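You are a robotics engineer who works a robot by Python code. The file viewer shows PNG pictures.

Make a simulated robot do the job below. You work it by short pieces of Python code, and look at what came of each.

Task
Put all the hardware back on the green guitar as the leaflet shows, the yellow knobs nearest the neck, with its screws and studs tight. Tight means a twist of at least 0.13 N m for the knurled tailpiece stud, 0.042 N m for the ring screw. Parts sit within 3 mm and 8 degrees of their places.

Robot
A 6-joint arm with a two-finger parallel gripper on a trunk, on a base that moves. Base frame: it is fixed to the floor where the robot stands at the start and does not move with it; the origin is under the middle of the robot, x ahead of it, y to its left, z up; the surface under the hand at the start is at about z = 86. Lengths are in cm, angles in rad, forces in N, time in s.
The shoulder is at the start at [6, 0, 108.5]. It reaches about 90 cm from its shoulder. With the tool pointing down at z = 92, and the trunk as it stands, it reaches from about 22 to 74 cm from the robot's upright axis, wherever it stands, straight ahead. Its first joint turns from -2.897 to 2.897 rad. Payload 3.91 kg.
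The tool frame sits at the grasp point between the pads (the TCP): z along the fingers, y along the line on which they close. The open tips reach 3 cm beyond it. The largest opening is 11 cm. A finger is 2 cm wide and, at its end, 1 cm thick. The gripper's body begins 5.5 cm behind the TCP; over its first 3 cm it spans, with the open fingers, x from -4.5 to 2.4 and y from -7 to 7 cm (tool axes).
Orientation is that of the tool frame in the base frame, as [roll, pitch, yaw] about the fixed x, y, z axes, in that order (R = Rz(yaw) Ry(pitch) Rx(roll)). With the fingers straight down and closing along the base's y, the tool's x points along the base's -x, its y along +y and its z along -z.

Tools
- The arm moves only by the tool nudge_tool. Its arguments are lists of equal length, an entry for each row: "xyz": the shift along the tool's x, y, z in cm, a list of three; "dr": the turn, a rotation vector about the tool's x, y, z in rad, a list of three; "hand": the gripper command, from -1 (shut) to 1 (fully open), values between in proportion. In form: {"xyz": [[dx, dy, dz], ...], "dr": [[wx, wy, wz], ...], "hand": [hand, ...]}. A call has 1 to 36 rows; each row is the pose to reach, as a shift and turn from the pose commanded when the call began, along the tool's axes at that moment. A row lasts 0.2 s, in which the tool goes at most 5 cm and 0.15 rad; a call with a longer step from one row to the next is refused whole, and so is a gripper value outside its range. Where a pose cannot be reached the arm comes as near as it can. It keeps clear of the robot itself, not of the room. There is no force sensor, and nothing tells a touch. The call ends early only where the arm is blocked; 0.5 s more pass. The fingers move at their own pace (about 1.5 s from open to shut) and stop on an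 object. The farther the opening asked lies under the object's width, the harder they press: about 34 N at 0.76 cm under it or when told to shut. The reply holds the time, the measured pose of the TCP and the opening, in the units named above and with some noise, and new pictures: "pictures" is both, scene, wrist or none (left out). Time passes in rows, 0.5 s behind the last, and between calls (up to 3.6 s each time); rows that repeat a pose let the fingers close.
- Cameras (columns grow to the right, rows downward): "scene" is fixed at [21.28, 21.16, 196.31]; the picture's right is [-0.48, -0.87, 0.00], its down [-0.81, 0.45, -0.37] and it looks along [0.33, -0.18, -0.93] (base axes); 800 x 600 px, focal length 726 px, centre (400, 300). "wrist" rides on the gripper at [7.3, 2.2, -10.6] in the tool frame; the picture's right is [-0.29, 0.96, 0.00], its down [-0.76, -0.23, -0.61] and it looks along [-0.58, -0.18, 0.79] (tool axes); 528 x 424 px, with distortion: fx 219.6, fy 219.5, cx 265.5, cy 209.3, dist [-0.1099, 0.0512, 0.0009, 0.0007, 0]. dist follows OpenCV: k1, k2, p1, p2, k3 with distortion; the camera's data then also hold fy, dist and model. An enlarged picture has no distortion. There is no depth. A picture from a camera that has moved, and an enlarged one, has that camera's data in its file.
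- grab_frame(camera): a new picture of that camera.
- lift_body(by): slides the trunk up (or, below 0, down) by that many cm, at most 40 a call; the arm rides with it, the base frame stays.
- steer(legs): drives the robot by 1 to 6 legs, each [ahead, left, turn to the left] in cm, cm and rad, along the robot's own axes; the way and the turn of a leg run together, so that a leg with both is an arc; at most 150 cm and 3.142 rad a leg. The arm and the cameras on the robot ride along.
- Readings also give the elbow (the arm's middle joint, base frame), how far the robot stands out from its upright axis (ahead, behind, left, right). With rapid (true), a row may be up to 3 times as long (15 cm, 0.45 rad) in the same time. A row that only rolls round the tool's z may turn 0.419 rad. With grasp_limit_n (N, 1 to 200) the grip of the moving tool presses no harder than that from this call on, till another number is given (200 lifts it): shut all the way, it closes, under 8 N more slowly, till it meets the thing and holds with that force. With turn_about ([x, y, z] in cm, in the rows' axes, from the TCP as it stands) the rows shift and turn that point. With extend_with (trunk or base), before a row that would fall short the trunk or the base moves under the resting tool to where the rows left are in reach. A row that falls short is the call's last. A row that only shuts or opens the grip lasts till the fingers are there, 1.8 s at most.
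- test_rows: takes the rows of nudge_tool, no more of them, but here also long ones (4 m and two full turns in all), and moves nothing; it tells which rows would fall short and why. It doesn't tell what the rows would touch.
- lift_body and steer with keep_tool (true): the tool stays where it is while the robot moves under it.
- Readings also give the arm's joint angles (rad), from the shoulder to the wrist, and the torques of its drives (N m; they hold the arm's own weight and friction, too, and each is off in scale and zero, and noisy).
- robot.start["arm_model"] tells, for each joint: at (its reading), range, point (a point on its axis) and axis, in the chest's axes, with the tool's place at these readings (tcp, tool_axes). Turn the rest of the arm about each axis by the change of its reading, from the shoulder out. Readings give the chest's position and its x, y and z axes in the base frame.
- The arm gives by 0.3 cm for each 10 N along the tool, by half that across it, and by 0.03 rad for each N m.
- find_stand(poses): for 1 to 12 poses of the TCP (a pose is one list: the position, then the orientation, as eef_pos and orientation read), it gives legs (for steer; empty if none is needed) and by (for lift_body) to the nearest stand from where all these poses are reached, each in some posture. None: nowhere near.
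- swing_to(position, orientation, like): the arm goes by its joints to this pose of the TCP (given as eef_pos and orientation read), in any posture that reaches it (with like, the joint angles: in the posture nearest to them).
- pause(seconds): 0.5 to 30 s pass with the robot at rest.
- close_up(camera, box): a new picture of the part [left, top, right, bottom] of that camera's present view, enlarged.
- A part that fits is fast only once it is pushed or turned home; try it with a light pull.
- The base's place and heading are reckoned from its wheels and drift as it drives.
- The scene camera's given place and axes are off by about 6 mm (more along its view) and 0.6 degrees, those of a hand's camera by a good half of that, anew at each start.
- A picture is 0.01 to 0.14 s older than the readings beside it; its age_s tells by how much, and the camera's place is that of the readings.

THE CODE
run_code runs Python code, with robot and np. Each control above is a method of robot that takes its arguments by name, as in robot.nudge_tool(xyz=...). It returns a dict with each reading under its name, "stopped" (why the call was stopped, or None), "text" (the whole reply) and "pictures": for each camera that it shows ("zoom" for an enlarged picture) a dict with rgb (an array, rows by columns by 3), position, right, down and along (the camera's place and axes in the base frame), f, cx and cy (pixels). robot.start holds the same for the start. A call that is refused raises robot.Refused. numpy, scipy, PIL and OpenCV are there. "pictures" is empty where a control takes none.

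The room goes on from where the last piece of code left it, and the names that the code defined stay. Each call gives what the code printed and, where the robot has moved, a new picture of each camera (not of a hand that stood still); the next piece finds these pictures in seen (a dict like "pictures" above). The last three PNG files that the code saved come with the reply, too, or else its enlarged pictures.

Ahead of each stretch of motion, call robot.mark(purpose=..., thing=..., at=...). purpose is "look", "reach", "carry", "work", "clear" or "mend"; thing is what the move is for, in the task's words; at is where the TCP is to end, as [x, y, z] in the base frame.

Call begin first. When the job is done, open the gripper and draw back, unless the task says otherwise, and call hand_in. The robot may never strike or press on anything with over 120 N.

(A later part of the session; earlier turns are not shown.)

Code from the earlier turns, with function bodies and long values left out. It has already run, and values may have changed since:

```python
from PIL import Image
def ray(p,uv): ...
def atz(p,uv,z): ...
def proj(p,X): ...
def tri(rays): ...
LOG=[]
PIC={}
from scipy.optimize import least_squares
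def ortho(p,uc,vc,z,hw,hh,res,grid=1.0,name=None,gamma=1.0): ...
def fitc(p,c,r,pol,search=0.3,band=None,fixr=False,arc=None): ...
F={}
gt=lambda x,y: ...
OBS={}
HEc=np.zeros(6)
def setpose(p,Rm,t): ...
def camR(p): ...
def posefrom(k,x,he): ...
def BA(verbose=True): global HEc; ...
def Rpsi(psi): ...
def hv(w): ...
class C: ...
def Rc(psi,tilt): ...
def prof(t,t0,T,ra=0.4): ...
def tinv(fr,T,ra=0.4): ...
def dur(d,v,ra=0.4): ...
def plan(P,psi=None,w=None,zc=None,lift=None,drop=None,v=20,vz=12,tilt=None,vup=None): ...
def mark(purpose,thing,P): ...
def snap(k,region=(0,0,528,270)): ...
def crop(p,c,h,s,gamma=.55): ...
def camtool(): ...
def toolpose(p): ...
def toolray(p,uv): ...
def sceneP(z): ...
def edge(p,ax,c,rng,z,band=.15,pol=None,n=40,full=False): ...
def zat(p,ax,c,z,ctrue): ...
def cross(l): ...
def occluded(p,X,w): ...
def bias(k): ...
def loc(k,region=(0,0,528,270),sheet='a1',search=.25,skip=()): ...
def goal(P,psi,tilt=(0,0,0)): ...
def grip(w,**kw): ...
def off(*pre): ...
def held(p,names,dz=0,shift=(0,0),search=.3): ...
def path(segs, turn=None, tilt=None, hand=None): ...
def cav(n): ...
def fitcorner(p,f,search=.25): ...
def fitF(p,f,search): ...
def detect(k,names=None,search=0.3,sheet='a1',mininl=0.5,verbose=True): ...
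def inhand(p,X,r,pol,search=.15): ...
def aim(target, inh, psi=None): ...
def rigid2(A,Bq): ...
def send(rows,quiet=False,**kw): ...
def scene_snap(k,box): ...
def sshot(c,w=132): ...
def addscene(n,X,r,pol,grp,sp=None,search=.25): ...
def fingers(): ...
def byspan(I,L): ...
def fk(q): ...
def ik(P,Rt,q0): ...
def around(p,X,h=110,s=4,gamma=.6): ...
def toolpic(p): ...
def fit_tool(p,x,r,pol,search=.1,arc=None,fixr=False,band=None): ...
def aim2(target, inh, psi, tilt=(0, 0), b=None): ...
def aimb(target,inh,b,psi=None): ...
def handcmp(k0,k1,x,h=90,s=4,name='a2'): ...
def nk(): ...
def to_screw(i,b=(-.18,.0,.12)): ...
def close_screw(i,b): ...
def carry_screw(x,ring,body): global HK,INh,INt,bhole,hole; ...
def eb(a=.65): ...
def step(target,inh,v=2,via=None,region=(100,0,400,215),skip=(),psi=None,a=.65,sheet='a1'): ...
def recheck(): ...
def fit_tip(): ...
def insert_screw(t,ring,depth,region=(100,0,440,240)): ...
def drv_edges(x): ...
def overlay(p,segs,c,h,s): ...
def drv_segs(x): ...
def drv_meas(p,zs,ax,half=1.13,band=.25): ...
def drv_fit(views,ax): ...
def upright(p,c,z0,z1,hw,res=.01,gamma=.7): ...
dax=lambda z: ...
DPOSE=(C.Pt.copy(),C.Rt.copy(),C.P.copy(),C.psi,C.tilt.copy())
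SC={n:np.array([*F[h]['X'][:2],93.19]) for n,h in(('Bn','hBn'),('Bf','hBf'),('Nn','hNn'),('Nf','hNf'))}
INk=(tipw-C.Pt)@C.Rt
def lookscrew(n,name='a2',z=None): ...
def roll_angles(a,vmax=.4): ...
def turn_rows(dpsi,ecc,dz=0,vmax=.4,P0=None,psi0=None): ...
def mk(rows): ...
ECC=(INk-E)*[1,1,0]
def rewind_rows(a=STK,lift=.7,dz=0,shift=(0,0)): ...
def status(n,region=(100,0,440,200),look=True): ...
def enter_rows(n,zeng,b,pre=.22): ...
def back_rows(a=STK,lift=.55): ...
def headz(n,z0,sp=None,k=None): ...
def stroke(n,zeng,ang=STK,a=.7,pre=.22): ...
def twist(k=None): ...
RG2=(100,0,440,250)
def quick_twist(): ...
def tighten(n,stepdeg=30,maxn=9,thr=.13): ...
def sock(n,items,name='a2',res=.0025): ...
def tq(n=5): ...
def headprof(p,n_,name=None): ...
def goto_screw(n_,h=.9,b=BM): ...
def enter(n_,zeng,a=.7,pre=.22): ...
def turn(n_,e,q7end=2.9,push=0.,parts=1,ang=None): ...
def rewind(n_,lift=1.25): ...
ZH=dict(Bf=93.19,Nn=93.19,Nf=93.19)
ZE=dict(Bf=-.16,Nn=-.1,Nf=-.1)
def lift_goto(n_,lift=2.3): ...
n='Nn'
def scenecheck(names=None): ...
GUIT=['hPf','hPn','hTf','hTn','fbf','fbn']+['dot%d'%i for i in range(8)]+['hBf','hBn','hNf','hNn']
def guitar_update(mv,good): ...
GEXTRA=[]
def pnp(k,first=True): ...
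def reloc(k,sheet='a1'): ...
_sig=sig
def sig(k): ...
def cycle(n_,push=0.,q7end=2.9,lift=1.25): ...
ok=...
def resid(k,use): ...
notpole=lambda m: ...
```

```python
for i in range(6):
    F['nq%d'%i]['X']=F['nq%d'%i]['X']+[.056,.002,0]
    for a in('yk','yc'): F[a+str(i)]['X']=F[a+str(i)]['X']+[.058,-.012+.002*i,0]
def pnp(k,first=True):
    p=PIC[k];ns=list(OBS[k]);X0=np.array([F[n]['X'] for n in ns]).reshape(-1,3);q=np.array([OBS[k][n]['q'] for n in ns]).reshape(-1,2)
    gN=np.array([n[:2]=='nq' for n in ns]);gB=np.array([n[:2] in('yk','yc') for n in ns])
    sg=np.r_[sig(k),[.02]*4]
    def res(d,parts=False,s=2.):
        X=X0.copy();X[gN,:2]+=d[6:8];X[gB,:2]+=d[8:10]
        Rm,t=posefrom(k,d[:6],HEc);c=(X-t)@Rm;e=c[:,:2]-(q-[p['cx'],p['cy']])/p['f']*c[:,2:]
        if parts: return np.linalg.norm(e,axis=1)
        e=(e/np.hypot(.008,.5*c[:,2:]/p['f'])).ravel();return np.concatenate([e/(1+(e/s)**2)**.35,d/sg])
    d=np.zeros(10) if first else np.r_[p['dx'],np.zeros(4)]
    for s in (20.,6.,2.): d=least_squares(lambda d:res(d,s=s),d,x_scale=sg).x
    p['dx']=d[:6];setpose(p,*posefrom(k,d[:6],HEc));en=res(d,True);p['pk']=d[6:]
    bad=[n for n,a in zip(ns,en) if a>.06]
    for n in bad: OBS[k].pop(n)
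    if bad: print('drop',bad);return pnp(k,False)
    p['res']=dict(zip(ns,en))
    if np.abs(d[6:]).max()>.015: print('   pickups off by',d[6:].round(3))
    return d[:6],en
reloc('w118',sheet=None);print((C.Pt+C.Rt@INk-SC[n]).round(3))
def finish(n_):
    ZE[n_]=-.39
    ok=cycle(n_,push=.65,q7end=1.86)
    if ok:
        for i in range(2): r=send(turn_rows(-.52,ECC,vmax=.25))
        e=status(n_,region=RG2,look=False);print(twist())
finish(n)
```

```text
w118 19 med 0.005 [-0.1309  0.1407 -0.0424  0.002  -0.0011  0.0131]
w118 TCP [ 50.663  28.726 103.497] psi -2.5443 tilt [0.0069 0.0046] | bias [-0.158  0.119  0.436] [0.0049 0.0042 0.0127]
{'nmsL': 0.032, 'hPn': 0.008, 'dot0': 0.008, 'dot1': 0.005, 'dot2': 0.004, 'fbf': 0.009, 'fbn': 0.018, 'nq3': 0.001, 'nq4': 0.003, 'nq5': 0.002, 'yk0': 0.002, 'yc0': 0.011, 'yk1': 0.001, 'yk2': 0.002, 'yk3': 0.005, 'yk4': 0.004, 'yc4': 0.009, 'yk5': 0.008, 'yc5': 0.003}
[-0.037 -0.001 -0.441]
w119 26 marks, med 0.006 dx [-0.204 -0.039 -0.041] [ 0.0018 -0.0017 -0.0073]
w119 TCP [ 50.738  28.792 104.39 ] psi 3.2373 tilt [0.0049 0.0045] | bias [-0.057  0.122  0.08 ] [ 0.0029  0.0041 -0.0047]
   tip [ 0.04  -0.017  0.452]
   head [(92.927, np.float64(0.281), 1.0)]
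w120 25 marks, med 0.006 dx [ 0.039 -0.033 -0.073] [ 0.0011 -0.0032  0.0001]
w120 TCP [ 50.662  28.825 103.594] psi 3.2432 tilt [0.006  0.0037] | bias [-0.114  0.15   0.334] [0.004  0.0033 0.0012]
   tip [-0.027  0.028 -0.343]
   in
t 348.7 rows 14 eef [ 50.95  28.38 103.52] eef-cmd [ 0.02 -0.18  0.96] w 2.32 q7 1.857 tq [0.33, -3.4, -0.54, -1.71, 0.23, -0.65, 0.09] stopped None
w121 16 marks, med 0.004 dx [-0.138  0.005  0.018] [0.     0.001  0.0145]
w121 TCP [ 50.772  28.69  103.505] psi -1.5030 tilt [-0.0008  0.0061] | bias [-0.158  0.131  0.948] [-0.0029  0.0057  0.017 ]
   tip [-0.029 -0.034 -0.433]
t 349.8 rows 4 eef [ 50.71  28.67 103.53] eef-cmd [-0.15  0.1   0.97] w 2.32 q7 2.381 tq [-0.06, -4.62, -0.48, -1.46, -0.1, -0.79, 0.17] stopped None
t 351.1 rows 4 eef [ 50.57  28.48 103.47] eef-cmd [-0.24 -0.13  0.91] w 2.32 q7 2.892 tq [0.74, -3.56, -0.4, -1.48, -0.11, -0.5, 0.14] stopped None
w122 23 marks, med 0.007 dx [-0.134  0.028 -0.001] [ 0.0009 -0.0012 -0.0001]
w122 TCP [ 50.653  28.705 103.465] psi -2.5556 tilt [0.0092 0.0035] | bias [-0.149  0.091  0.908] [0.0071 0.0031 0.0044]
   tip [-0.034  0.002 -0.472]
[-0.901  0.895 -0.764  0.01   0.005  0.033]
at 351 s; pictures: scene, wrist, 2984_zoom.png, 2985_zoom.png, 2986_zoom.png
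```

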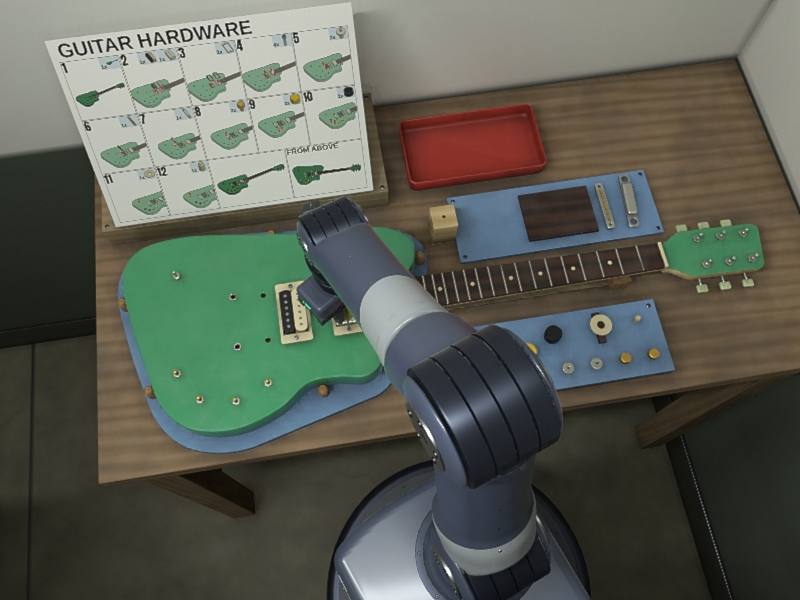

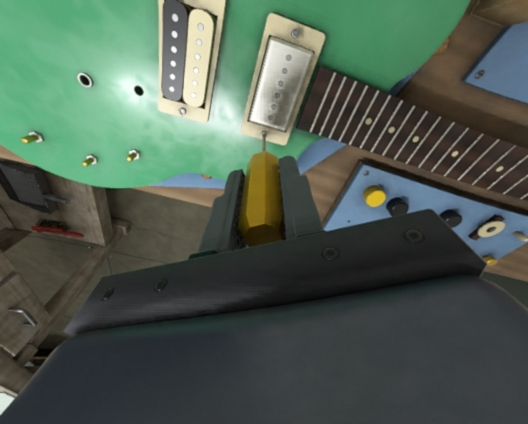

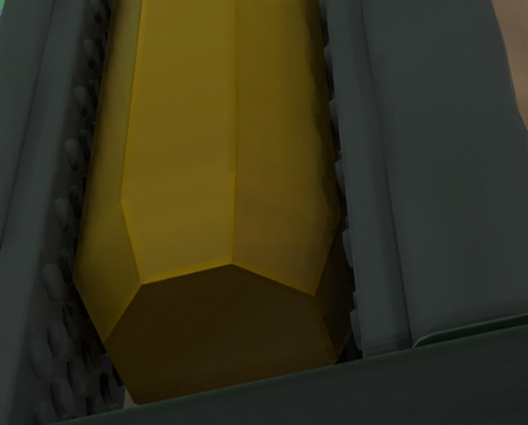

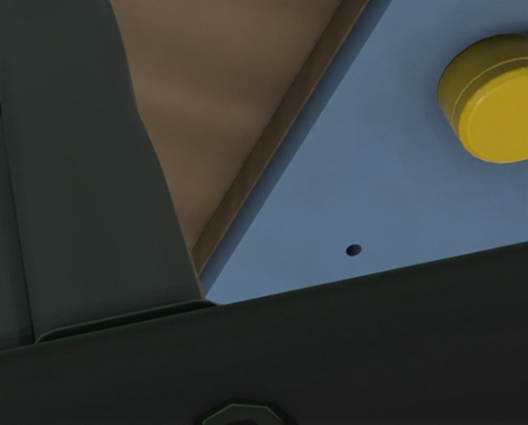

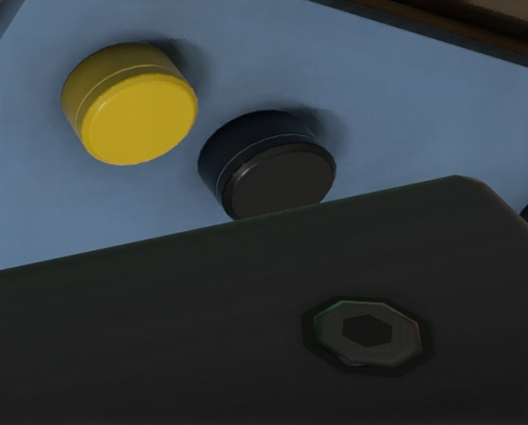

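```python
INk=INk+[.025,0,0];ECC=ECC+[.015,0,0]
n='Nf';rows=lift_goto(n)
mark('reach','ring screw (neck pickup, far side)',rows[-1][0])
r=send(rows,rapid=True)
e=status(n,region=RG2,look=True)
mark('work','ring screw (neck pickup, far side)',C.P+[0,0,-1.2])
ok,e=enter(n,-.14)
if ok:
    e=turn(n,e);ZH[n]-=.06;ZE[n]=-.21
    ok=cycle(n)
```

```text
t 355.8 rows 21 eef [ 59.09  28.62 104.9 ] eef-cmd [-0.04 -0.08  0.14] w 2.32 q7 -2.904 tq [0.63, -16.03, -0.39, -6.18, 0.08, -0.08, 0.05] stopped None
w123 14 marks, med 0.005 dx [-0.057 -0.009 -0.057] [-0.001  -0.0015 -0.0178]
w123 TCP [ 59.149  28.829 104.823] psi 3.1682 tilt [0.0026 0.0033] | bias [0.016 0.125 0.066] [ 0.0006  0.0029 -0.0148]
   tip [ 0.01  -0.028  0.885]
w124 16 marks, med 0.006 dx [-0.026  0.037 -0.033] [ 0.0011 -0.0008 -0.0004]
w124 TCP [ 59.101  28.865 103.871] psi 3.1816 tilt [ 0.0066 -0.0012] | bias [-0.066  0.144  0.351] [ 0.0045 -0.0016 -0.0014]
   tip [ 0.011  0.053 -0.066]
   in
t 361.3 rows 17 eef [ 59.21  28.73 103.71] eef-cmd [0.02 0.08 0.25] w 2.32 q7 2.899 tq [0.31, -14.2, -0.6, -4.81, -0.2, 0.1, 0.05] stopped None
   pickups off by [-0.    -0.     0.019  0.006]
w125 18 marks, med 0.006 dx [-0.113 -0.039 -0.006] [-0.0009  0.0002  0.0061]
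w125 TCP [ 59.125  28.858 103.699] psi -2.6107 tilt [0.0002 0.0022] | bias [-0.066  0.207  0.244] [-0.0018  0.0018  0.0073]
   tip [-0.001  0.048 -0.238]
   pickups off by [0.015 0.009 0.018 0.001]
w126 16 marks, med 0.004 dx [-0.268 -0.016  0.011] [ 0.0031 -0.0004 -0.0018]
w126 TCP [ 59.048  28.893 104.722] psi 3.1811 tilt [0.0057 0.0042] | bias [-0.118  0.171  0.017] [0.0037 0.0038 0.0001]
   tip [-0.1    0.071  0.785]
   head [(93.128, np.float64(0.282), 1.0)]
   pickups off by [ 0.     0.     0.018 -0.005]
w127 19 marks, med 0.005 dx [0.018 0.011 0.005] [ 0.001  -0.0008  0.0011]
w127 TCP [ 59.141  28.84  103.805] psi 3.1788 tilt [0.0086 0.0031] | bias [-0.129  0.186  0.321] [ 0.0065  0.0028 -0.0022]
   tip [ 0.004  0.049 -0.133]
   in
t 371.2 rows 17 eef [ 59.18  28.62 103.82] eef-cmd [-0.12  0.04  0.4 ] w 2.32 q7 2.897 tq [0.74, -14.03, -0.43, -5.44, -0.06, 0.07, 0.01] stopped None
drop ['fbf']
   pickups off by [-0.     0.     0.018 -0.005]
w128 18 marks, med 0.005 dx [-0.116 -0.003 -0.081] [-0.0034 -0.0014  0.0067]
w128 TCP [ 59.089  28.797 103.755] psi -2.6135 tilt [ 0.0041 -0.0009] | bias [-0.205  0.214  0.336] [ 0.0021 -0.0013  0.0065]
   tip [-0.004  0.029 -0.182]
at 371 s; pictures: scene, wrist, a2.png
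```

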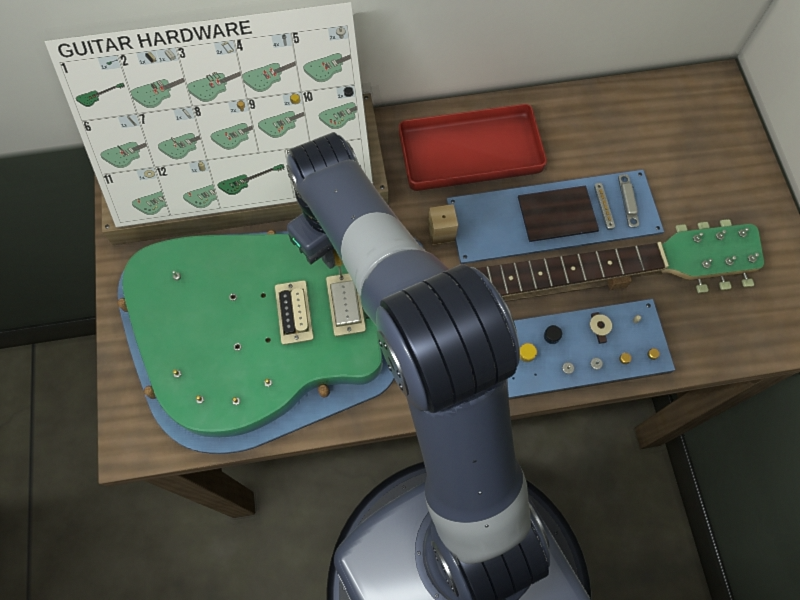

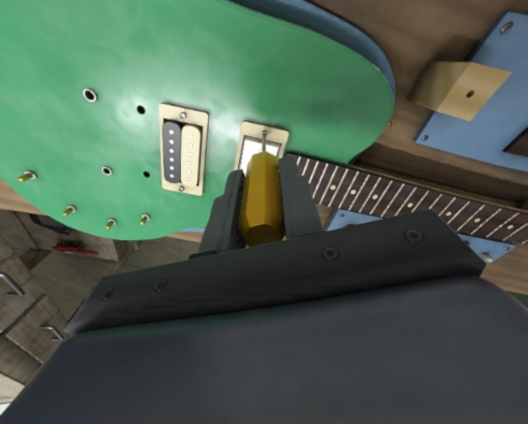

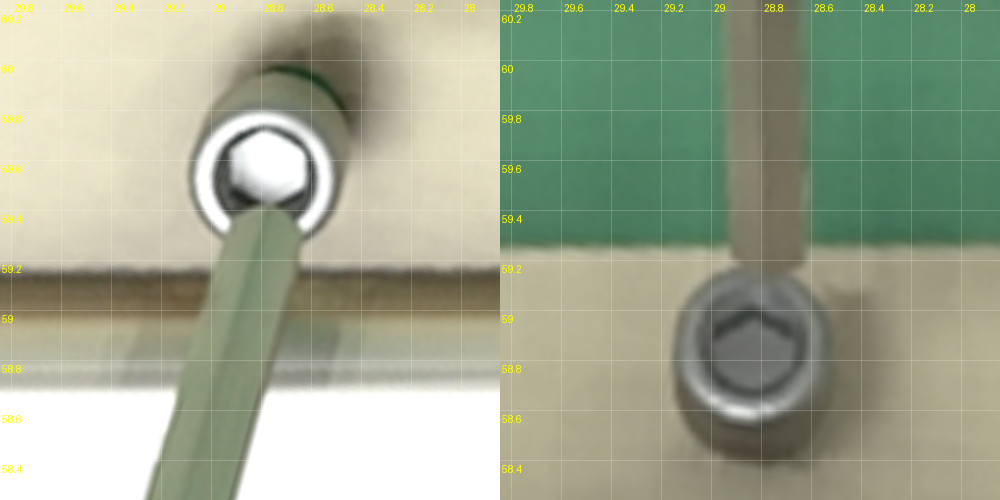

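```python
SC['Nf']=SC['Nf']+[0,.035,0]
ok=cycle(n)
if ok: ok=cycle(n,push=.15)
if ok: finish(n)
```

```text
pickups off by [-0.     0.     0.019  0.001]
w129 20 marks, med 0.006 dx [-0.217 -0.076 -0.102] [ 0.001  -0.0008 -0.0136]
w129 TCP [ 59.176  28.762 104.739] psi 3.1664 tilt [0.002  0.0064] | bias [-0.094  0.108  0.069] [-0.      0.006  -0.0106]
   tip [ 0.004 -0.136  0.801]
   head [(93.033, np.float64(0.283), 0.97)]
   pickups off by [-0.     0.     0.02  -0.002]
w130 20 marks, med 0.005 dx [-0.138  0.082 -0.047] [ 0.0026 -0.0012  0.0009]
w130 TCP [ 59.198  28.937 103.632] psi 3.1775 tilt [0.0002 0.0079] | bias [-0.078  0.162  0.247] [-0.0018  0.0075  0.0005]
   tip [ 0.01   0.02  -0.306]
   in
t 381.0 rows 17 eef [ 59.27  28.55 103.52] eef-cmd [-0.03 -0.16  0.2 ] w 2.32 q7 2.896 tq [-0.37, -13.52, -0.46, -5.99, -0.04, -0.26, 0.02] stopped None
   pickups off by [ 0.    -0.     0.019 -0.001]
w131 11 marks, med 0.005 dx [ 0.021  0.042 -0.161] [ 0.0018 -0.0009  0.018 ]
w131 TCP [ 59.178  28.856 103.552] psi -2.5940 tilt [-0.0006  0.0071] | bias [-0.123  0.153  0.232] [-0.0026  0.0067  0.018 ]
   tip [-0.002  0.005 -0.386]
w132 17 marks, med 0.006 dx [-0.166  0.017 -0.017] [ 0.0013  0.0001 -0.0039]
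w132 TCP [ 59.171  28.985 104.618] psi 3.1836 tilt [0.0005 0.0034] | bias [-0.106  0.212  0.048] [-0.0016  0.003  -0.0004]
   tip [0.032 0.073 0.681]
   head [(92.977, np.float64(0.281), 1.0)]
   pickups off by [ 0.    -0.     0.018 -0.003]
w133 15 marks, med 0.004 dx [-0.219 -0.045 -0.034] [ 0.0014 -0.0002  0.0001]
w133 TCP [ 59.138  28.925 103.677] psi 3.1836 tilt [0.0011 0.0027] | bias [-0.114  0.209  0.341] [-0.001   0.0023 -0.0004]
   tip [ 0.006  0.019 -0.26 ]
   in
t 391.2 rows 17 eef [ 59.12  28.61 103.67] eef-cmd [-0.16 -0.04  0.55] w 2.32 q7 2.89 tq [0.87, -12.25, -0.45, -4.21, -0.15, -0.4, 0.07] stopped None
   pickups off by [-0.    -0.     0.016 -0.002]
w134 11 marks, med 0.004 dx [-0.253  0.104 -0.041] [-0.0007  0.0007  0.0149]
w134 TCP [ 59.151  28.818 103.618] psi -2.5984 tilt [0.0033 0.0048] | bias [-0.126  0.173  0.497] [0.0012 0.0044 0.0136]
   tip [-0.005  0.008 -0.319]
   pickups off by [ 0.012 -0.001  0.018 -0.006]
w135 20 marks, med 0.005 dx [-0.081 -0.049  0.064] [-0.0007 -0.001  -0.0024]
w135 TCP [ 59.2    28.893 104.492] psi 3.1755 tilt [0.0007 0.001 ] | bias [-0.052  0.176  0.121] [-0.0014  0.0006 -0.0025]
   tip [ 0.087 -0.019  0.555]
   head [(92.903, np.float64(0.282), 1.0)]
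   pickups off by [-0.    -0.     0.017 -0.009]
w136 15 marks, med 0.005 dx [-0.1   -0.039  0.04 ] [-0.0011 -0.0011 -0.0006]
w136 TCP [ 59.116  28.927 103.492] psi 3.1747 tilt [0.0003 0.0016] | bias [-0.073  0.186  0.262] [-0.0017  0.0012 -0.0033]
   tip [-0.004  0.011 -0.445]
   in
t 400.5 rows 14 eef [ 59.31  28.56 103.41] eef-cmd [-0.05 -0.04  0.88] w 2.32 q7 1.845 tq [0.72, -6.21, -0.46, -1.91, -0.1, -0.42, 0.14] stopped None
w137 14 marks, med 0.003 dx [-0.079 -0.07  -0.085] [-0.0015 -0.0004  0.0053]
w137 TCP [ 59.175  28.7   103.47 ] psi -1.5618 tilt [ 0.0006 -0.0004] | bias [-0.176  0.1    0.942] [-0.0015 -0.0008  0.0102]
   tip [-0.025 -0.036 -0.468]
t 401.7 rows 4 eef [ 59.09  28.65 103.58] eef-cmd [-0.18  0.04  1.05] w 2.32 q7 2.375 tq [-0.4, -6.95, -0.44, -1.25, 0.18, -0.43, 0.1] stopped None
t 402.8 rows 4 eef [ 58.95  28.7  103.57] eef-cmd [-0.26  0.03  1.04] w 2.32 q7 2.894 tq [0.03, -6.19, -0.62, -1.63, 0.49, -0.24, 0.11] stopped None
   pickups off by [-0.    -0.     0.022  0.007]
w138 18 marks, med 0.006 dx [-0.098  0.068 -0.054] [ 0.0001 -0.0008  0.0033]
w138 TCP [ 59.068  28.901 103.471] psi -2.6004 tilt [-0.0039 -0.0031] | bias [-0.146  0.232  0.943] [-0.0059 -0.0034  0.0116]
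   tip [-0.002  0.014 -0.466]
[-0.905  0.895 -0.75   0.01   0.006  0.033]
at 403 s; pictures: scene, wrist, 3315_zoom.png, 3316_zoom.png, 3317_zoom.png
```

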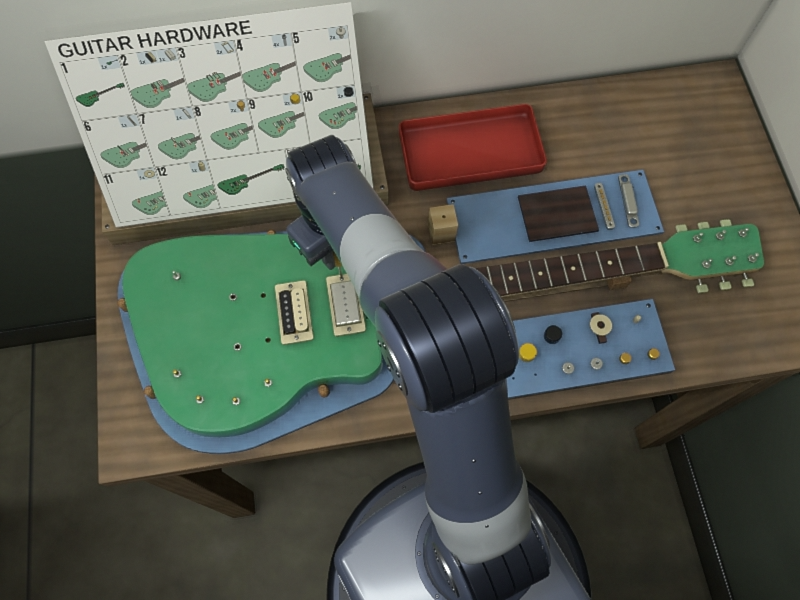

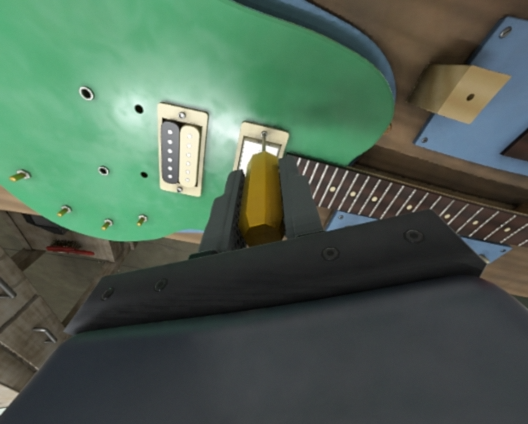

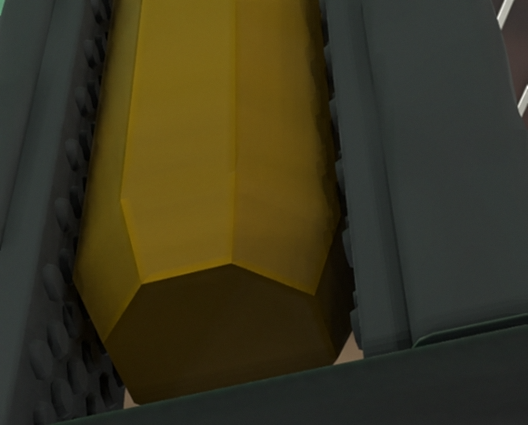

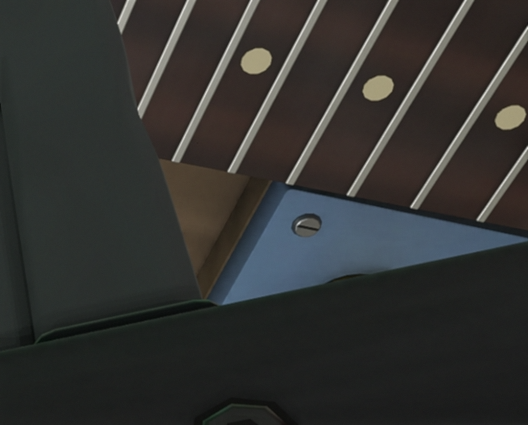

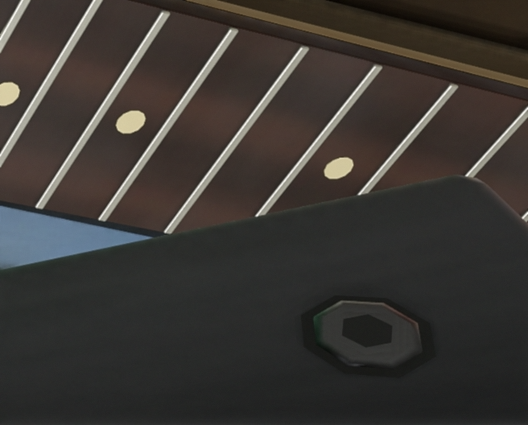

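```python
print(RG2)
p=loc(nk(),region=(60,0,528,270),sheet=None)
X=np.array([67.63,11.08,92.1]);sp=sshot(X)
qs=fitc(sp,X,.27,'d',.5);qw=fitc(p,X,.27,'d',.6);print(qs,qw)
T_=tri([ray(sp,proj(sp,qs['c'])),ray(p,proj(p,qw['c']))]);print(T_)
Image.fromarray(np.hstack([ortho(q,X[0],X[1],T_[0][2],3,3,.01,grid=1) for q in(sp,p)])).save('a1.png')
print(DPOSE)
for i in range(6):
    for a in('yk','yc'): F[a+str(i)]['X']=F[a+str(i)]['X']+[.025,0,0]
```

```text
(100, 0, 440, 250)
   pickups off by [-0.     0.     0.022  0.004]
w139 21 marks, med 0.006 dx [-0.129  0.049 -0.04 ] [ 0.0006 -0.0022  0.0029]
w139 TCP [ 59.051  28.89  103.474] psi -2.6008 tilt [-0.0034 -0.0045] | bias [-0.163  0.221  0.946] [-0.0054 -0.0049  0.0112]
{'c': array([67.62710231, 11.08865862, 92.1       ]), 'r': np.float64(0.3037525649615208), 'inl': 1.0, 'con': 40.043871187611636} {'c': array([67.52832778, 10.93839973, 92.1       ]), 'r': np.float64(0.3066368731094632), 'inl': 1.0, 'con': 63.24287657250189}
(array([67.5161066 , 11.12291896, 92.30912371]), [0.003, 0.003])
(array([67.54272309, 10.92265843, 97.57617831]), array([[-0.38206279, -0.92412013,  0.00260156],
       [-0.92376534,  0.38188986,  0.02849809],
       [-0.02736697,  0.00860815, -0.99960386]]), array([67.62792754, 10.71505543, 97.61896773]), np.float64(1.1780972450961724), array([ 0.026 , -0.0026,  0.    ]))
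at 403 s; pictures: a1.png
```

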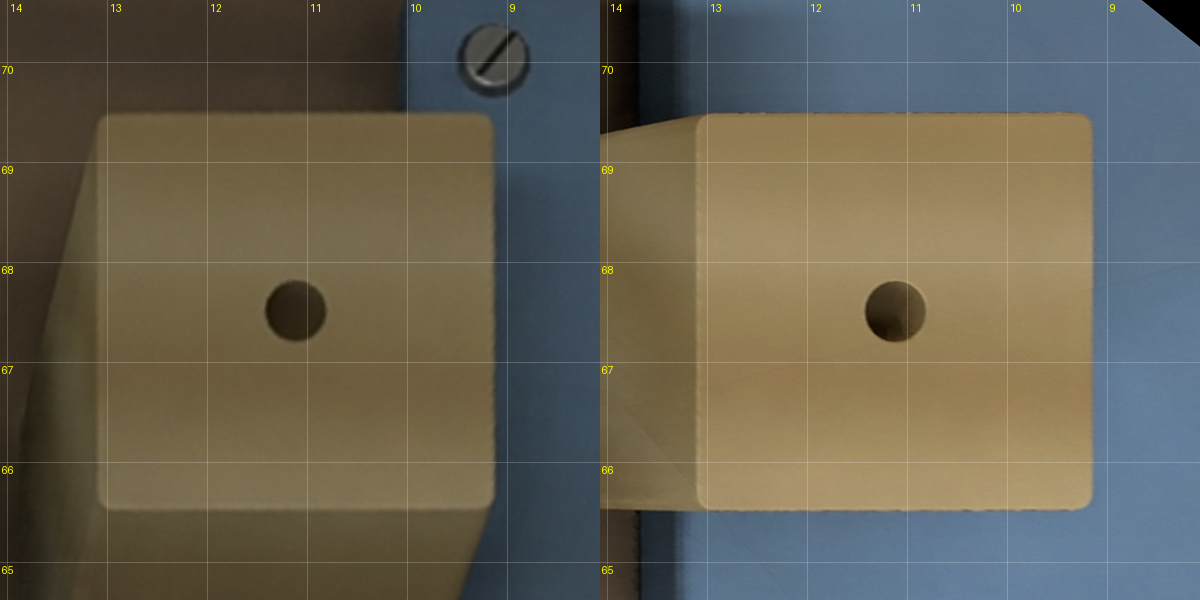

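```python
HB=np.array([67.516,11.123,92.309])
F['blk']=dict(X=HB.copy(),r=.302,pol='d',grp='blk',on=True)
def glide(P1,psi1,tilt1=None,w=None,v=18,wmax=.41,zc=None,up=None,down=None,wat=.3):
    # smooth move: optional rise to zc first, level travel with the roll, and descent at the end
    P1=np.array(P1,float);P0=C.P.copy();tilt1=C.tilt if tilt1 is None else np.array(tilt1);w=C.w if w is None else w
    zc=max(P0[2],P1[2]) if zc is None else zc
    hu=zc-P0[2];hd=zc-P1[2];Tu=dur(hu,8) if hu>1e-3 else 0;Td=dur(hd,8) if hd>1e-3 else 0
    Th=max(dur(np.linalg.norm((P1-P0)[:2]),v),abs(psi1-C.psi)/(wmax/.2)+.42,.4)
    th=tinv(min(1,(up if up is not None else hu)/hu),Tu) if hu>1e-3 else 0
    td=max(th+Th-(tinv(max(0,1-(down if down is not None else hd)/hd),Td) if hd>1e-3 else 0),Tu)
    Tt=max(th+Th,td+Td);N=int(np.ceil(Tt/.2-1e-6));rows=[]
    for k in range(1,N+1):
        t=k*Tt/N;s=prof(t,th,Th);Q=P0+s*(P1-P0);Q[2]=P0[2]+hu*prof(t,0,Tu)-hd*prof(t,td,Td)
        rows.append((Q,C.psi+s*(psi1-C.psi),C.tilt+s*(tilt1-C.tilt),w if s>=wat else C.w))
    return rows
def go(rows,**kw):
    a=np.abs(np.diff([C.psi]+[r_[1] for r_ in rows])).max()
    return send(rows,**(dict(rapid=True) if a>.149 else {}),**kw)
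psi1=1.178
P1=HB+[0,0,.8]-Rc(psi1,[0,0,0])@INk-np.array([-.08,.19,0.])
rows=glide(P1,psi1,zc=105.2,up=2.2,down=.3)
for r_ in rows: print(r_[0].round(2),round(r_[1],2))
mark('carry','hex driver',P1)
r=go(rows)
p=loc(nk(),region=(60,0,528,270),skip=('blk',))
print((C.Pt+C.Rt@INk-HB).round(3))
Image.fromarray(np.hstack([ortho(q,HB[0],HB[1],HB[2],1.5,1.5,.006,grid=.5) for q in(sshot(HB),p)])).save('a2.png')
```

```text
[ 59.21  28.67 102.92] -2.61
[ 59.21  28.67 104.06] -2.61
[ 59.25  28.6  105.  ] -2.6
[ 59.64  27.78 105.2 ] -2.42
[ 60.44  26.11 105.2 ] -2.06
[ 61.34  24.25 105.2 ] -1.66
[ 62.23  22.39 105.2 ] -1.26
[ 63.13  20.53 105.2 ] -0.86
[ 64.02  18.68 105.2 ] -0.46
[ 64.91  16.82 105.2 ] -0.06
[ 65.81  14.96 105.2 ] 0.34
[ 66.7  13.1 105.2] 0.74
[ 67.41  11.62 105.05] 1.05
[ 67.68  11.05 104.25] 1.18
[ 67.69  11.05 103.87] 1.18
t 406.9 rows 15 eef [ 67.59  11.19 104.07] eef-cmd [-0.1   0.15  0.2 ] w 2.32 q7 -1.276 tq [-0.18, -19.35, -0.45, -6.56, -0.09, 0.02, 0.06] stopped None
drop ['nmsL', 'fmsL']
drop ['fmsLL']
w140 11 marks, med 0.005 dx [-0.072  0.021 -0.136] [-0.0013  0.0001 -0.0015]
w140 TCP [ 67.629  11.261 104.034] psi 1.1770 tilt [ 0.0037 -0.0017] | bias [-0.059  0.214  0.168] [ 0.0017 -0.0021 -0.0011]
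[0.04  0.064 0.968]
at 407 s; pictures: scene, wrist, a1.png, a2.png
```

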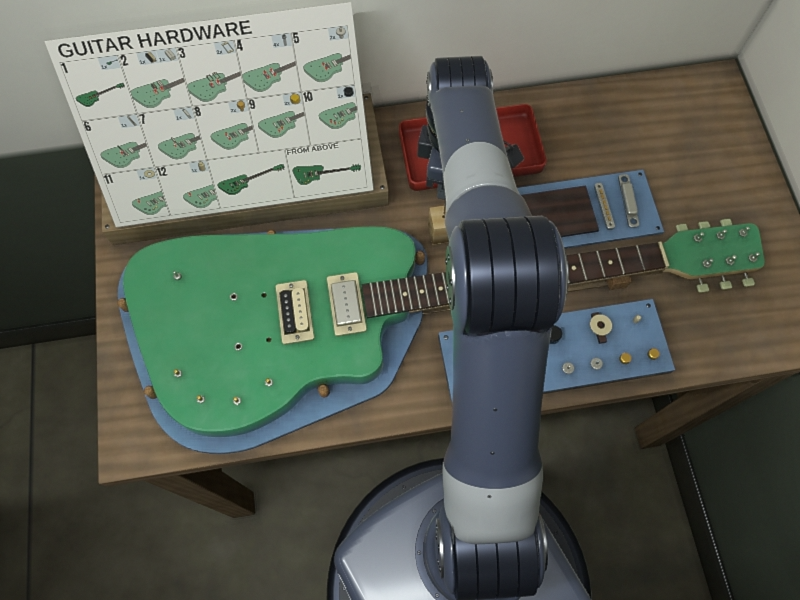

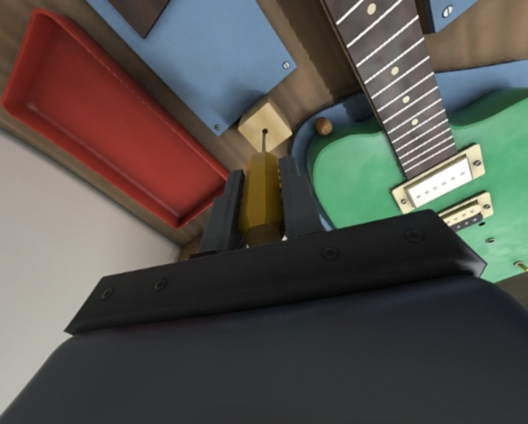

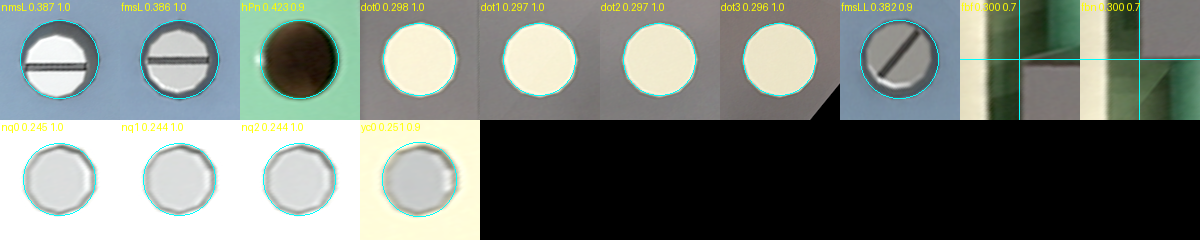

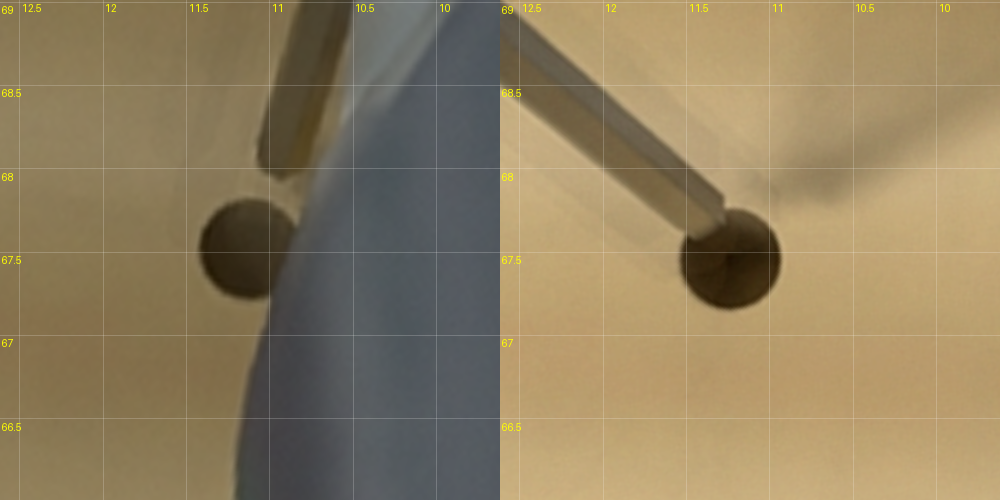

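```python
def scenecheck(names=None,quiet=False):
    out={};names=names or [m for m,f in F.items() if f['on'] and f.get('r') and 'sg' not in f]
    cache=[]
    for m in names:
        f=F[m];sp=None
        for c0,s in cache:
            q=proj(s,f['X'])
            if 60<q[0]<s['rgb'].shape[1]-60 and 60<q[1]<s['rgb'].shape[0]-60: sp=s;break
        if sp is None: sp=sshot(f['X']);cache.append((f['X'],sp))
        try: q=fitc(sp,f['X'],f['r'],f['pol'],.3)
        except Exception as ex: q=None
        if q is None or q['inl']<.75 or abs(q['r']-f['r'])>.03: continue
        o=OBS['s0'].get(m)
        ref=atz(PIC['s0'],o['q'],f['X'][2]) if o is not None and 'q' in o and m[:2] not in('nq','yk','yc') else f['X']
        out[m]=(q['c']-ref)[:2]
        if not quiet: print(m,f['X'].round(2),'moved',out[m].round(3),'r %.3f inl %.2f'%(q['r'],q['inl']))
    return out
mv=scenecheck()
ortho(sshot(np.array([55,33,92.]),w=200),55,35,92.5,9,6,.0125,name='a1',grid=0);
```

```text
nmsL [48.56 14.08 88.32] moved [-0.001  0.001] r 0.378 inl 0.96
nmsR [ 48.61 -18.85  88.32] moved [ 0.001 -0.   ] r 0.379 inl 0.99
washer [ 46.38 -10.15  89.28] moved [-0.001  0.003] r 1.704 inl 0.82
post0 [40.4  -3.4  89.21] moved [-0.    -0.002] r 0.896 inl 1.00
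post1 [40.41 -7.89 89.21] moved [ 0.002 -0.   ] r 0.897 inl 1.00
stud1 [ 40.43 -16.89  89.66] moved [-0. -0.] r 0.823 inl 0.76
fmsR [ 62.29 -24.9   87.13] moved [ 0.003 -0.004] r 0.380 inl 0.91
fmsRR [ 72.87 -24.88  87.13] moved [-0.003  0.001] r 0.380 inl 0.93
brf [ 71.26 -16.91  87.9 ] moved [ 0.004 -0.001] r 0.273 inl 1.00
brn [ 63.88 -16.92  87.9 ] moved [-0.001 -0.005] r 0.274 inl 1.00
hPf [58.66 41.23 91.92] moved [ 0.048 -0.122] r 0.418 inl 1.00
hPn [51.28 41.21 91.92] moved [ 0.046 -0.129] r 0.419 inl 1.00
hTf [59.05 45.82 92.22] moved [ 0.042 -0.122] r 0.554 inl 0.94
hTn [50.87 45.8  92.22] moved [ 0.041 -0.129] r 0.549 inl 1.00
dot0 [55.04 19.69 92.63] moved [ 0.067 -0.128] r 0.301 inl 1.00
dot1 [55.05 17.05 92.63] moved [ 0.069 -0.127] r 0.299 inl 1.00
dot2 [55.06 14.09 92.63] moved [ 0.073 -0.126] r 0.299 inl 1.00
dot6 [55.12 -7.13 92.63] moved [ 0.092 -0.127] r 0.300 inl 1.00
dot7 [ 55.14 -13.05  92.63] moved [ 0.098 -0.128] r 0.302 inl 1.00
nq0 [52.58 28.8  93.16] moved [ 0.036 -0.125] r 0.236 inl 0.80
nq1 [53.58 28.8  93.16] moved [ 0.034 -0.12 ] r 0.239 inl 0.86
nq2 [54.58 28.8  93.16] moved [ 0.037 -0.117] r 0.237 inl 0.79
nq3 [55.58 28.81 93.16] moved [ 0.039 -0.112] r 0.235 inl 0.76
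nq4 [56.57 28.81 93.16] moved [ 0.04  -0.108] r 0.238 inl 0.82
nq5 [57.57 28.81 93.16] moved [ 0.037 -0.102] r 0.237 inl 0.81
yk0 [52.56 37.75 93.16] moved [ 0.033 -0.093] r 0.229 inl 1.00
yc0 [52.57 35.85 93.16] moved [ 0.039 -0.094] r 0.237 inl 0.93
yk1 [53.56 37.76 93.16] moved [ 0.032 -0.095] r 0.229 inl 1.00
yc1 [53.56 35.86 93.16] moved [ 0.036 -0.094] r 0.238 inl 0.92
yk2 [54.56 37.77 93.16] moved [ 0.034 -0.096] r 0.230 inl 1.00
yc2 [54.56 35.87 93.16] moved [ 0.039 -0.098] r 0.236 inl 0.89
yk3 [55.56 37.77 93.16] moved [ 0.033 -0.097] r 0.230 inl 1.00
yc3 [55.56 35.87 93.16] moved [ 0.038 -0.098] r 0.237 inl 0.93
yk4 [56.55 37.78 93.16] moved [ 0.033 -0.099] r 0.231 inl 1.00
yc4 [56.56 35.88 93.16] moved [ 0.039 -0.099] r 0.236 inl 0.90
yk5 [57.55 37.78 93.16] moved [ 0.034 -0.1  ] r 0.231 inl 1.00
yc5 [57.56 35.88 93.16] moved [ 0.037 -0.099] r 0.236 inl 0.86
blk [67.52 11.12 92.31] moved [0.003 0.001] r 0.301 inl 0.77
at 407 s; pictures: a1.png
```

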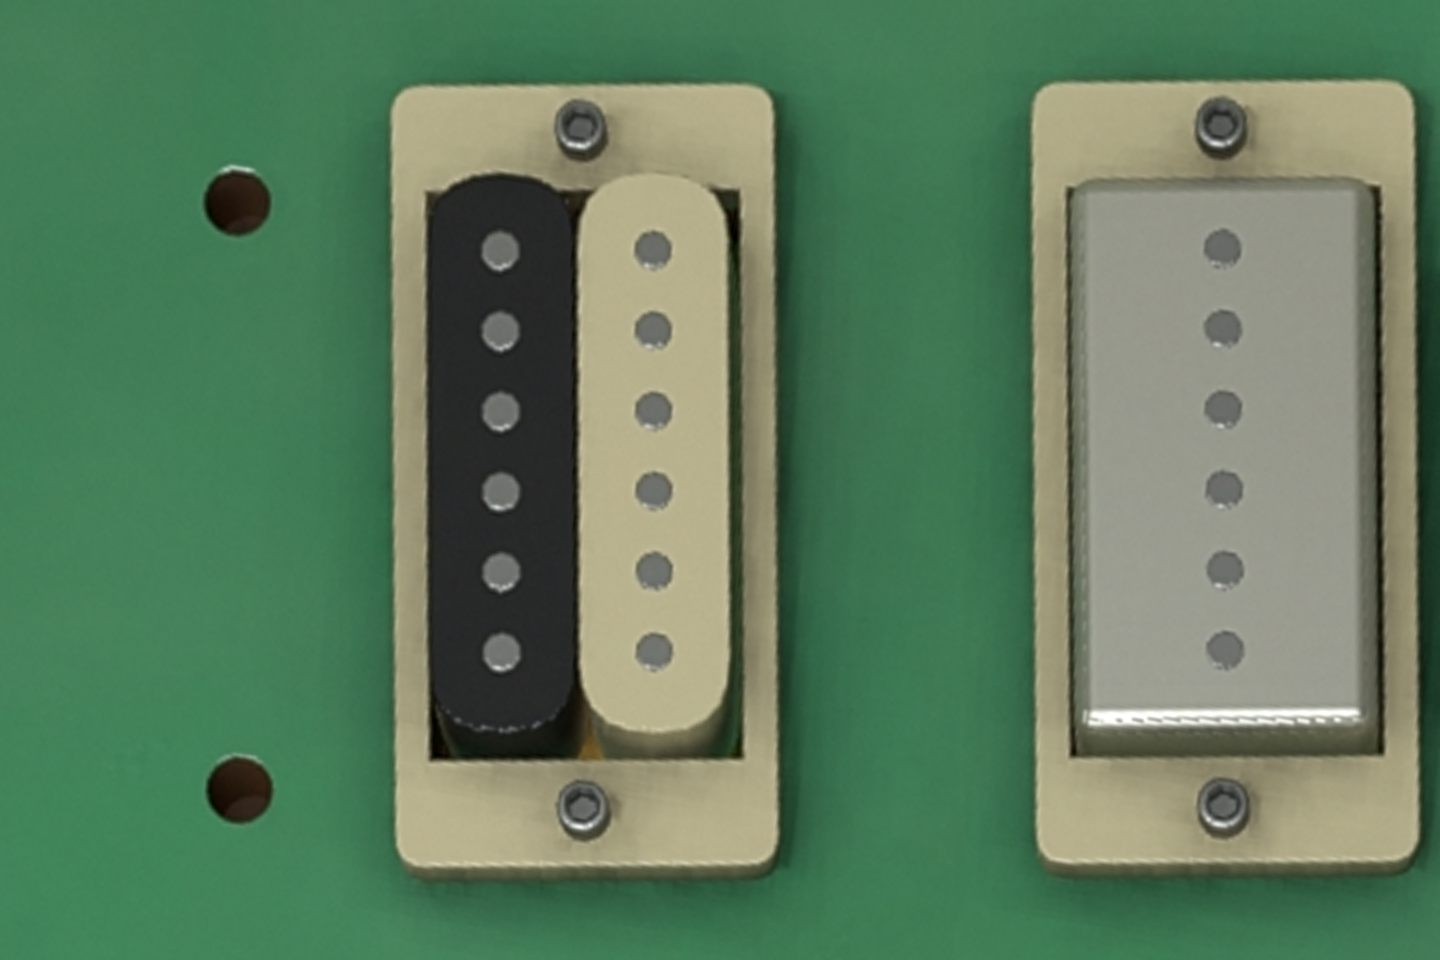

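```python
def sync(mv):
    good=[m for m in mv if m in GUIT+GEXTRA]
    old={m:F[m]['X'].copy() for m in mv}
    guitar_update(mv,good)
    for m in mv:
        if m[:2] in('nq','yk','yc'): F[m]['X']=old[m]+[*mv[m],0]
sync(mv)
reloc('w140',sheet=None);print((C.Pt+C.Rt@INk-HB).round(3))
zt=97.58-10.757+.03
b=eb(.7)
g1=aimb(HB+[0,0,.25],INk,b);g2=aimb(HB+[0,0,-.6],INk,b)
r=send(path([(g1['P'],2.5,0),(g2['P'],2.5,0)]))
p=loc(nk(),region=(100,0,440,250),skip=('blk',),sheet=None);print((C.Pt+C.Rt@INk-HB).round(3))
Image.fromarray(np.hstack([ortho(q,HB[0],HB[1],HB[2],1.5,1.5,.006,grid=.5) for q in(sshot(HB),p)])).save('a2.png')
```

```text
guitar move [ 0.0573 -0.1266  0.0009] res 0.0016
   pickups off by [ 0.013 -0.016  0.004 -0.008]
w140 15 med 0.006 [-0.0209 -0.1115 -0.1554 -0.0004 -0.0007 -0.0008]
w140 TCP [ 67.685  11.141 104.023] psi 1.1777 tilt [ 0.0046 -0.0025] | bias [-0.003  0.094  0.157] [ 0.0026 -0.0029 -0.0003]
{'hPn': 0.015, 'nmsL': 0.006, 'fmsL': 0.009, 'dot0': 0.01, 'dot1': 0.012, 'dot2': 0.004, 'dot3': 0.002, 'fmsLL': 0.006, 'fbf': 0.029, 'fbn': 0.031, 'nq0': 0.004, 'nq1': 0.004, 'nq2': 0.003, 'yc0': 0.006, 'blk': 0.009}
[ 0.104 -0.047  0.957]
t 408.6 rows 7 eef [ 67.56  11.04 102.51] eef-cmd [-0.06 -0.03  0.17] w 2.32 q7 -1.276 tq [0.32, -19.09, -0.49, -6.63, -0.04, -0.02, 0.01] stopped None
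w141 7 marks, med 0.005 dx [ 0.01  -0.008  0.002] [ 0.0001 -0.0002  0.0001]
w141 TCP [ 67.534  11.222 102.471] psi 1.1779 tilt [ 0.0033 -0.0022] | bias [-0.087  0.148  0.126] [ 0.0013 -0.0025 -0.0001]
[-0.05   0.021 -0.596]
at 409 s; pictures: scene, wrist, a2.png
```

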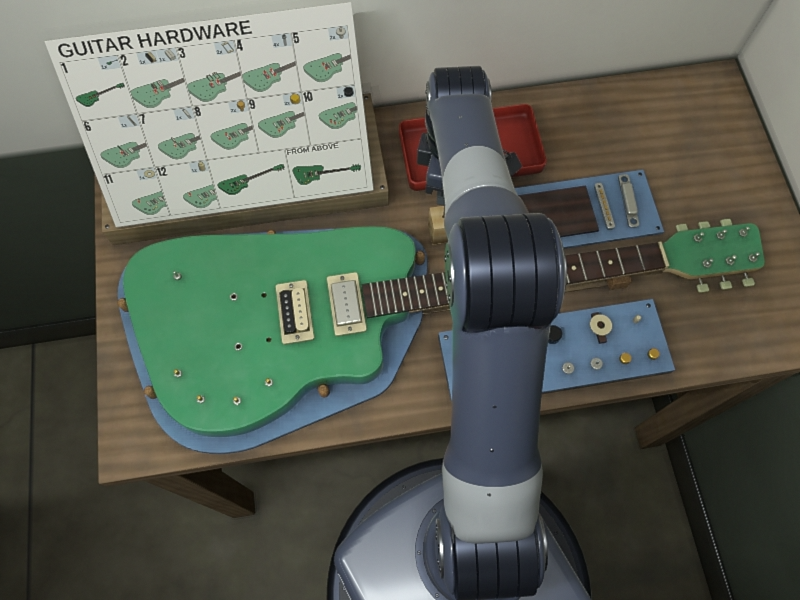

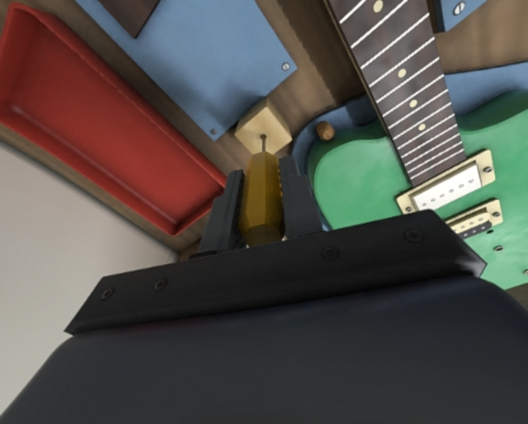

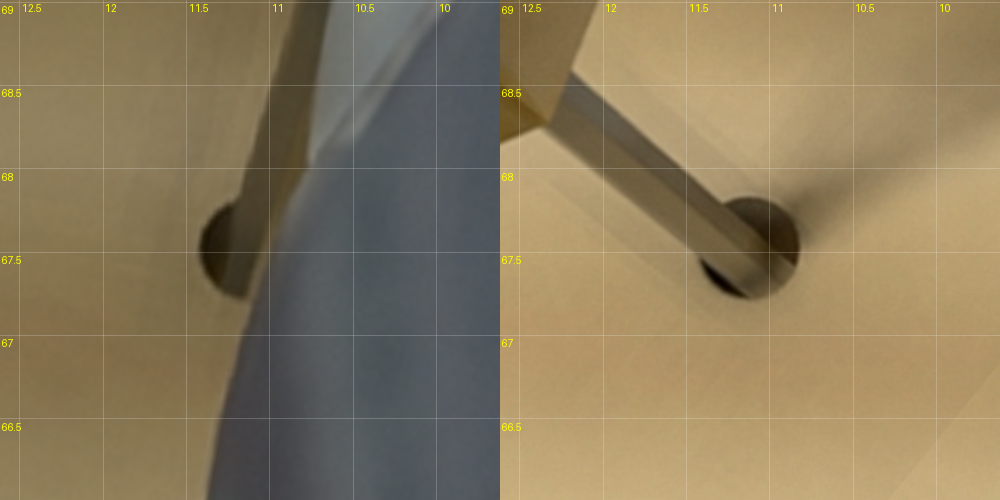

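```python
P1=C.P+[.03,-.01,97.6-C.Pt[2]]
mark('carry','hex driver',P1)
r=send(plan(P1,v=6))
p=loc(nk(),region=(60,0,528,270),skip=('blk',),sheet=None)
F['blk']['on']=False
def views(X,mind=0,maxn=8,w=None):
    out=[]
    for k,p in PIC.items():
        if k[0]!='w' or 'rgb' not in p: continue
        if (X-p['position'])@p['along']<3: continue
        q=proj(p,X);H,W=p['rgb'].shape[:2]
        if not(40<q[0]<W-40 and 60<q[1]<H-40): continue
        if 'reading' in p and occluded(p,X,p['reading']['grip_width']): continue
        d=X-p['position'];out.append((round(float(np.linalg.norm(d)),1),round(float(np.degrees(np.arctan2(np.hypot(*d[:2]),-d[2])))),round(float(np.degrees(np.arctan2(d[1],d[0])))),k))
    return sorted(out)
for m in('post0','post1','stud0','stud1','washer','brn','Y1','Y2'): print(m,views(F[m]['X'])[:14])
```

```text
t 410.3 rows 7 eef [67.53 11.13 97.66] eef-cmd [-0.12  0.06  0.19] w 2.32 q7 -1.278 tq [0.12, -19.84, -0.25, -6.36, -0.04, 0.05, 0.05] stopped None
w142 10 marks, med 0.004 dx [-0.069 -0.053 -0.098] [ 0.001   0.0026 -0.0013]
w142 TCP [67.517 11.156 97.615] psi 1.1781 tilt [ 0.0048 -0.0009] | bias [-0.134  0.093  0.141] [ 0.0027 -0.0013  0.0001]
post0 [(16.3, 36, -49, 'w46'), (16.4, 36, -48, 'w45'), (18.2, 43, -58, 'w39'), (18.3, 43, -59, 'w40'), (20.5, 49, -65, 'w34'), (20.5, 50, -66, 'w33'), (23.0, 54, -69, 'w25'), (23.1, 55, -70, 'w26'), (34.7, 11, 80, 'w1')]
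post1 [(18.8, 45, -61, 'w45'), (18.8, 45, -61, 'w46'), (21.1, 51, -67, 'w39'), (21.2, 51, -67, 'w40'), (23.8, 56, -71, 'w34'), (23.9, 56, -71, 'w33'), (26.6, 60, -73, 'w25'), (26.7, 60, -73, 'w26'), (34.1, 4, 63, 'w1'), (39.4, 30, 54, 'w0a')]
stud0 [(21.6, 53, -68, 'w45'), (21.6, 54, -68, 'w46'), (24.3, 58, -71, 'w39'), (24.4, 58, -72, 'w40'), (27.2, 62, -74, 'w34'), (27.3, 62, -75, 'w33'), (33.6, 4, -64, 'w1'), (37.4, 26, 45, 'w0a')]
stud1 [(25.1, 59, -73, 'w45'), (25.1, 59, -73, 'w46'), (28.1, 63, -75, 'w39'), (28.2, 63, -75, 'w40'), (34.2, 12, -80, 'w1'), (36.3, 22, 31, 'w0a')]
washer [(30.5, 64, -63, 'w26'), (34.6, 12, -1, 'w1'), (40.7, 33, 38, 'w0a')]
brn [(13.3, 11, 127, 'w18'), (13.4, 10, 128, 'w19'), (23.8, 54, -81, 'w8'), (23.8, 54, -81, 'w9'), (43.6, 36, -16, 'w1')]
Y1 [(31.1, 39, -127, 'w117'), (31.1, 39, -127, 'w120'), (31.2, 39, -127, 'w111'), (31.2, 39, -127, 'w114'), (31.4, 39, -126, 'w106'), (31.4, 49, 144, 'w2'), (31.8, 38, -127, 'w119'), (32.0, 37, -127, 'w110'), (32.0, 38, -127, 'w116'), (32.1, 38, -127, 'w113'), (32.2, 37, -127, 'w105'), (32.8, 43, -121, 'w122'), (33.1, 42, -121, 'w109'), (33.2, 42, -121, 'w108')]
Y2 [(18.2, 46, -42, 'w33'), (18.3, 46, -41, 'w34'), (20.2, 51, -50, 'w25'), (20.2, 51, -50, 'w26'), (35.9, 21, 70, 'w1'), (45.1, 42, 60, 'w0b')]
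at 410 s; pictures: scene, wrist, 3454_zoom.png, 3455_zoom.png, 3456_zoom.png
```

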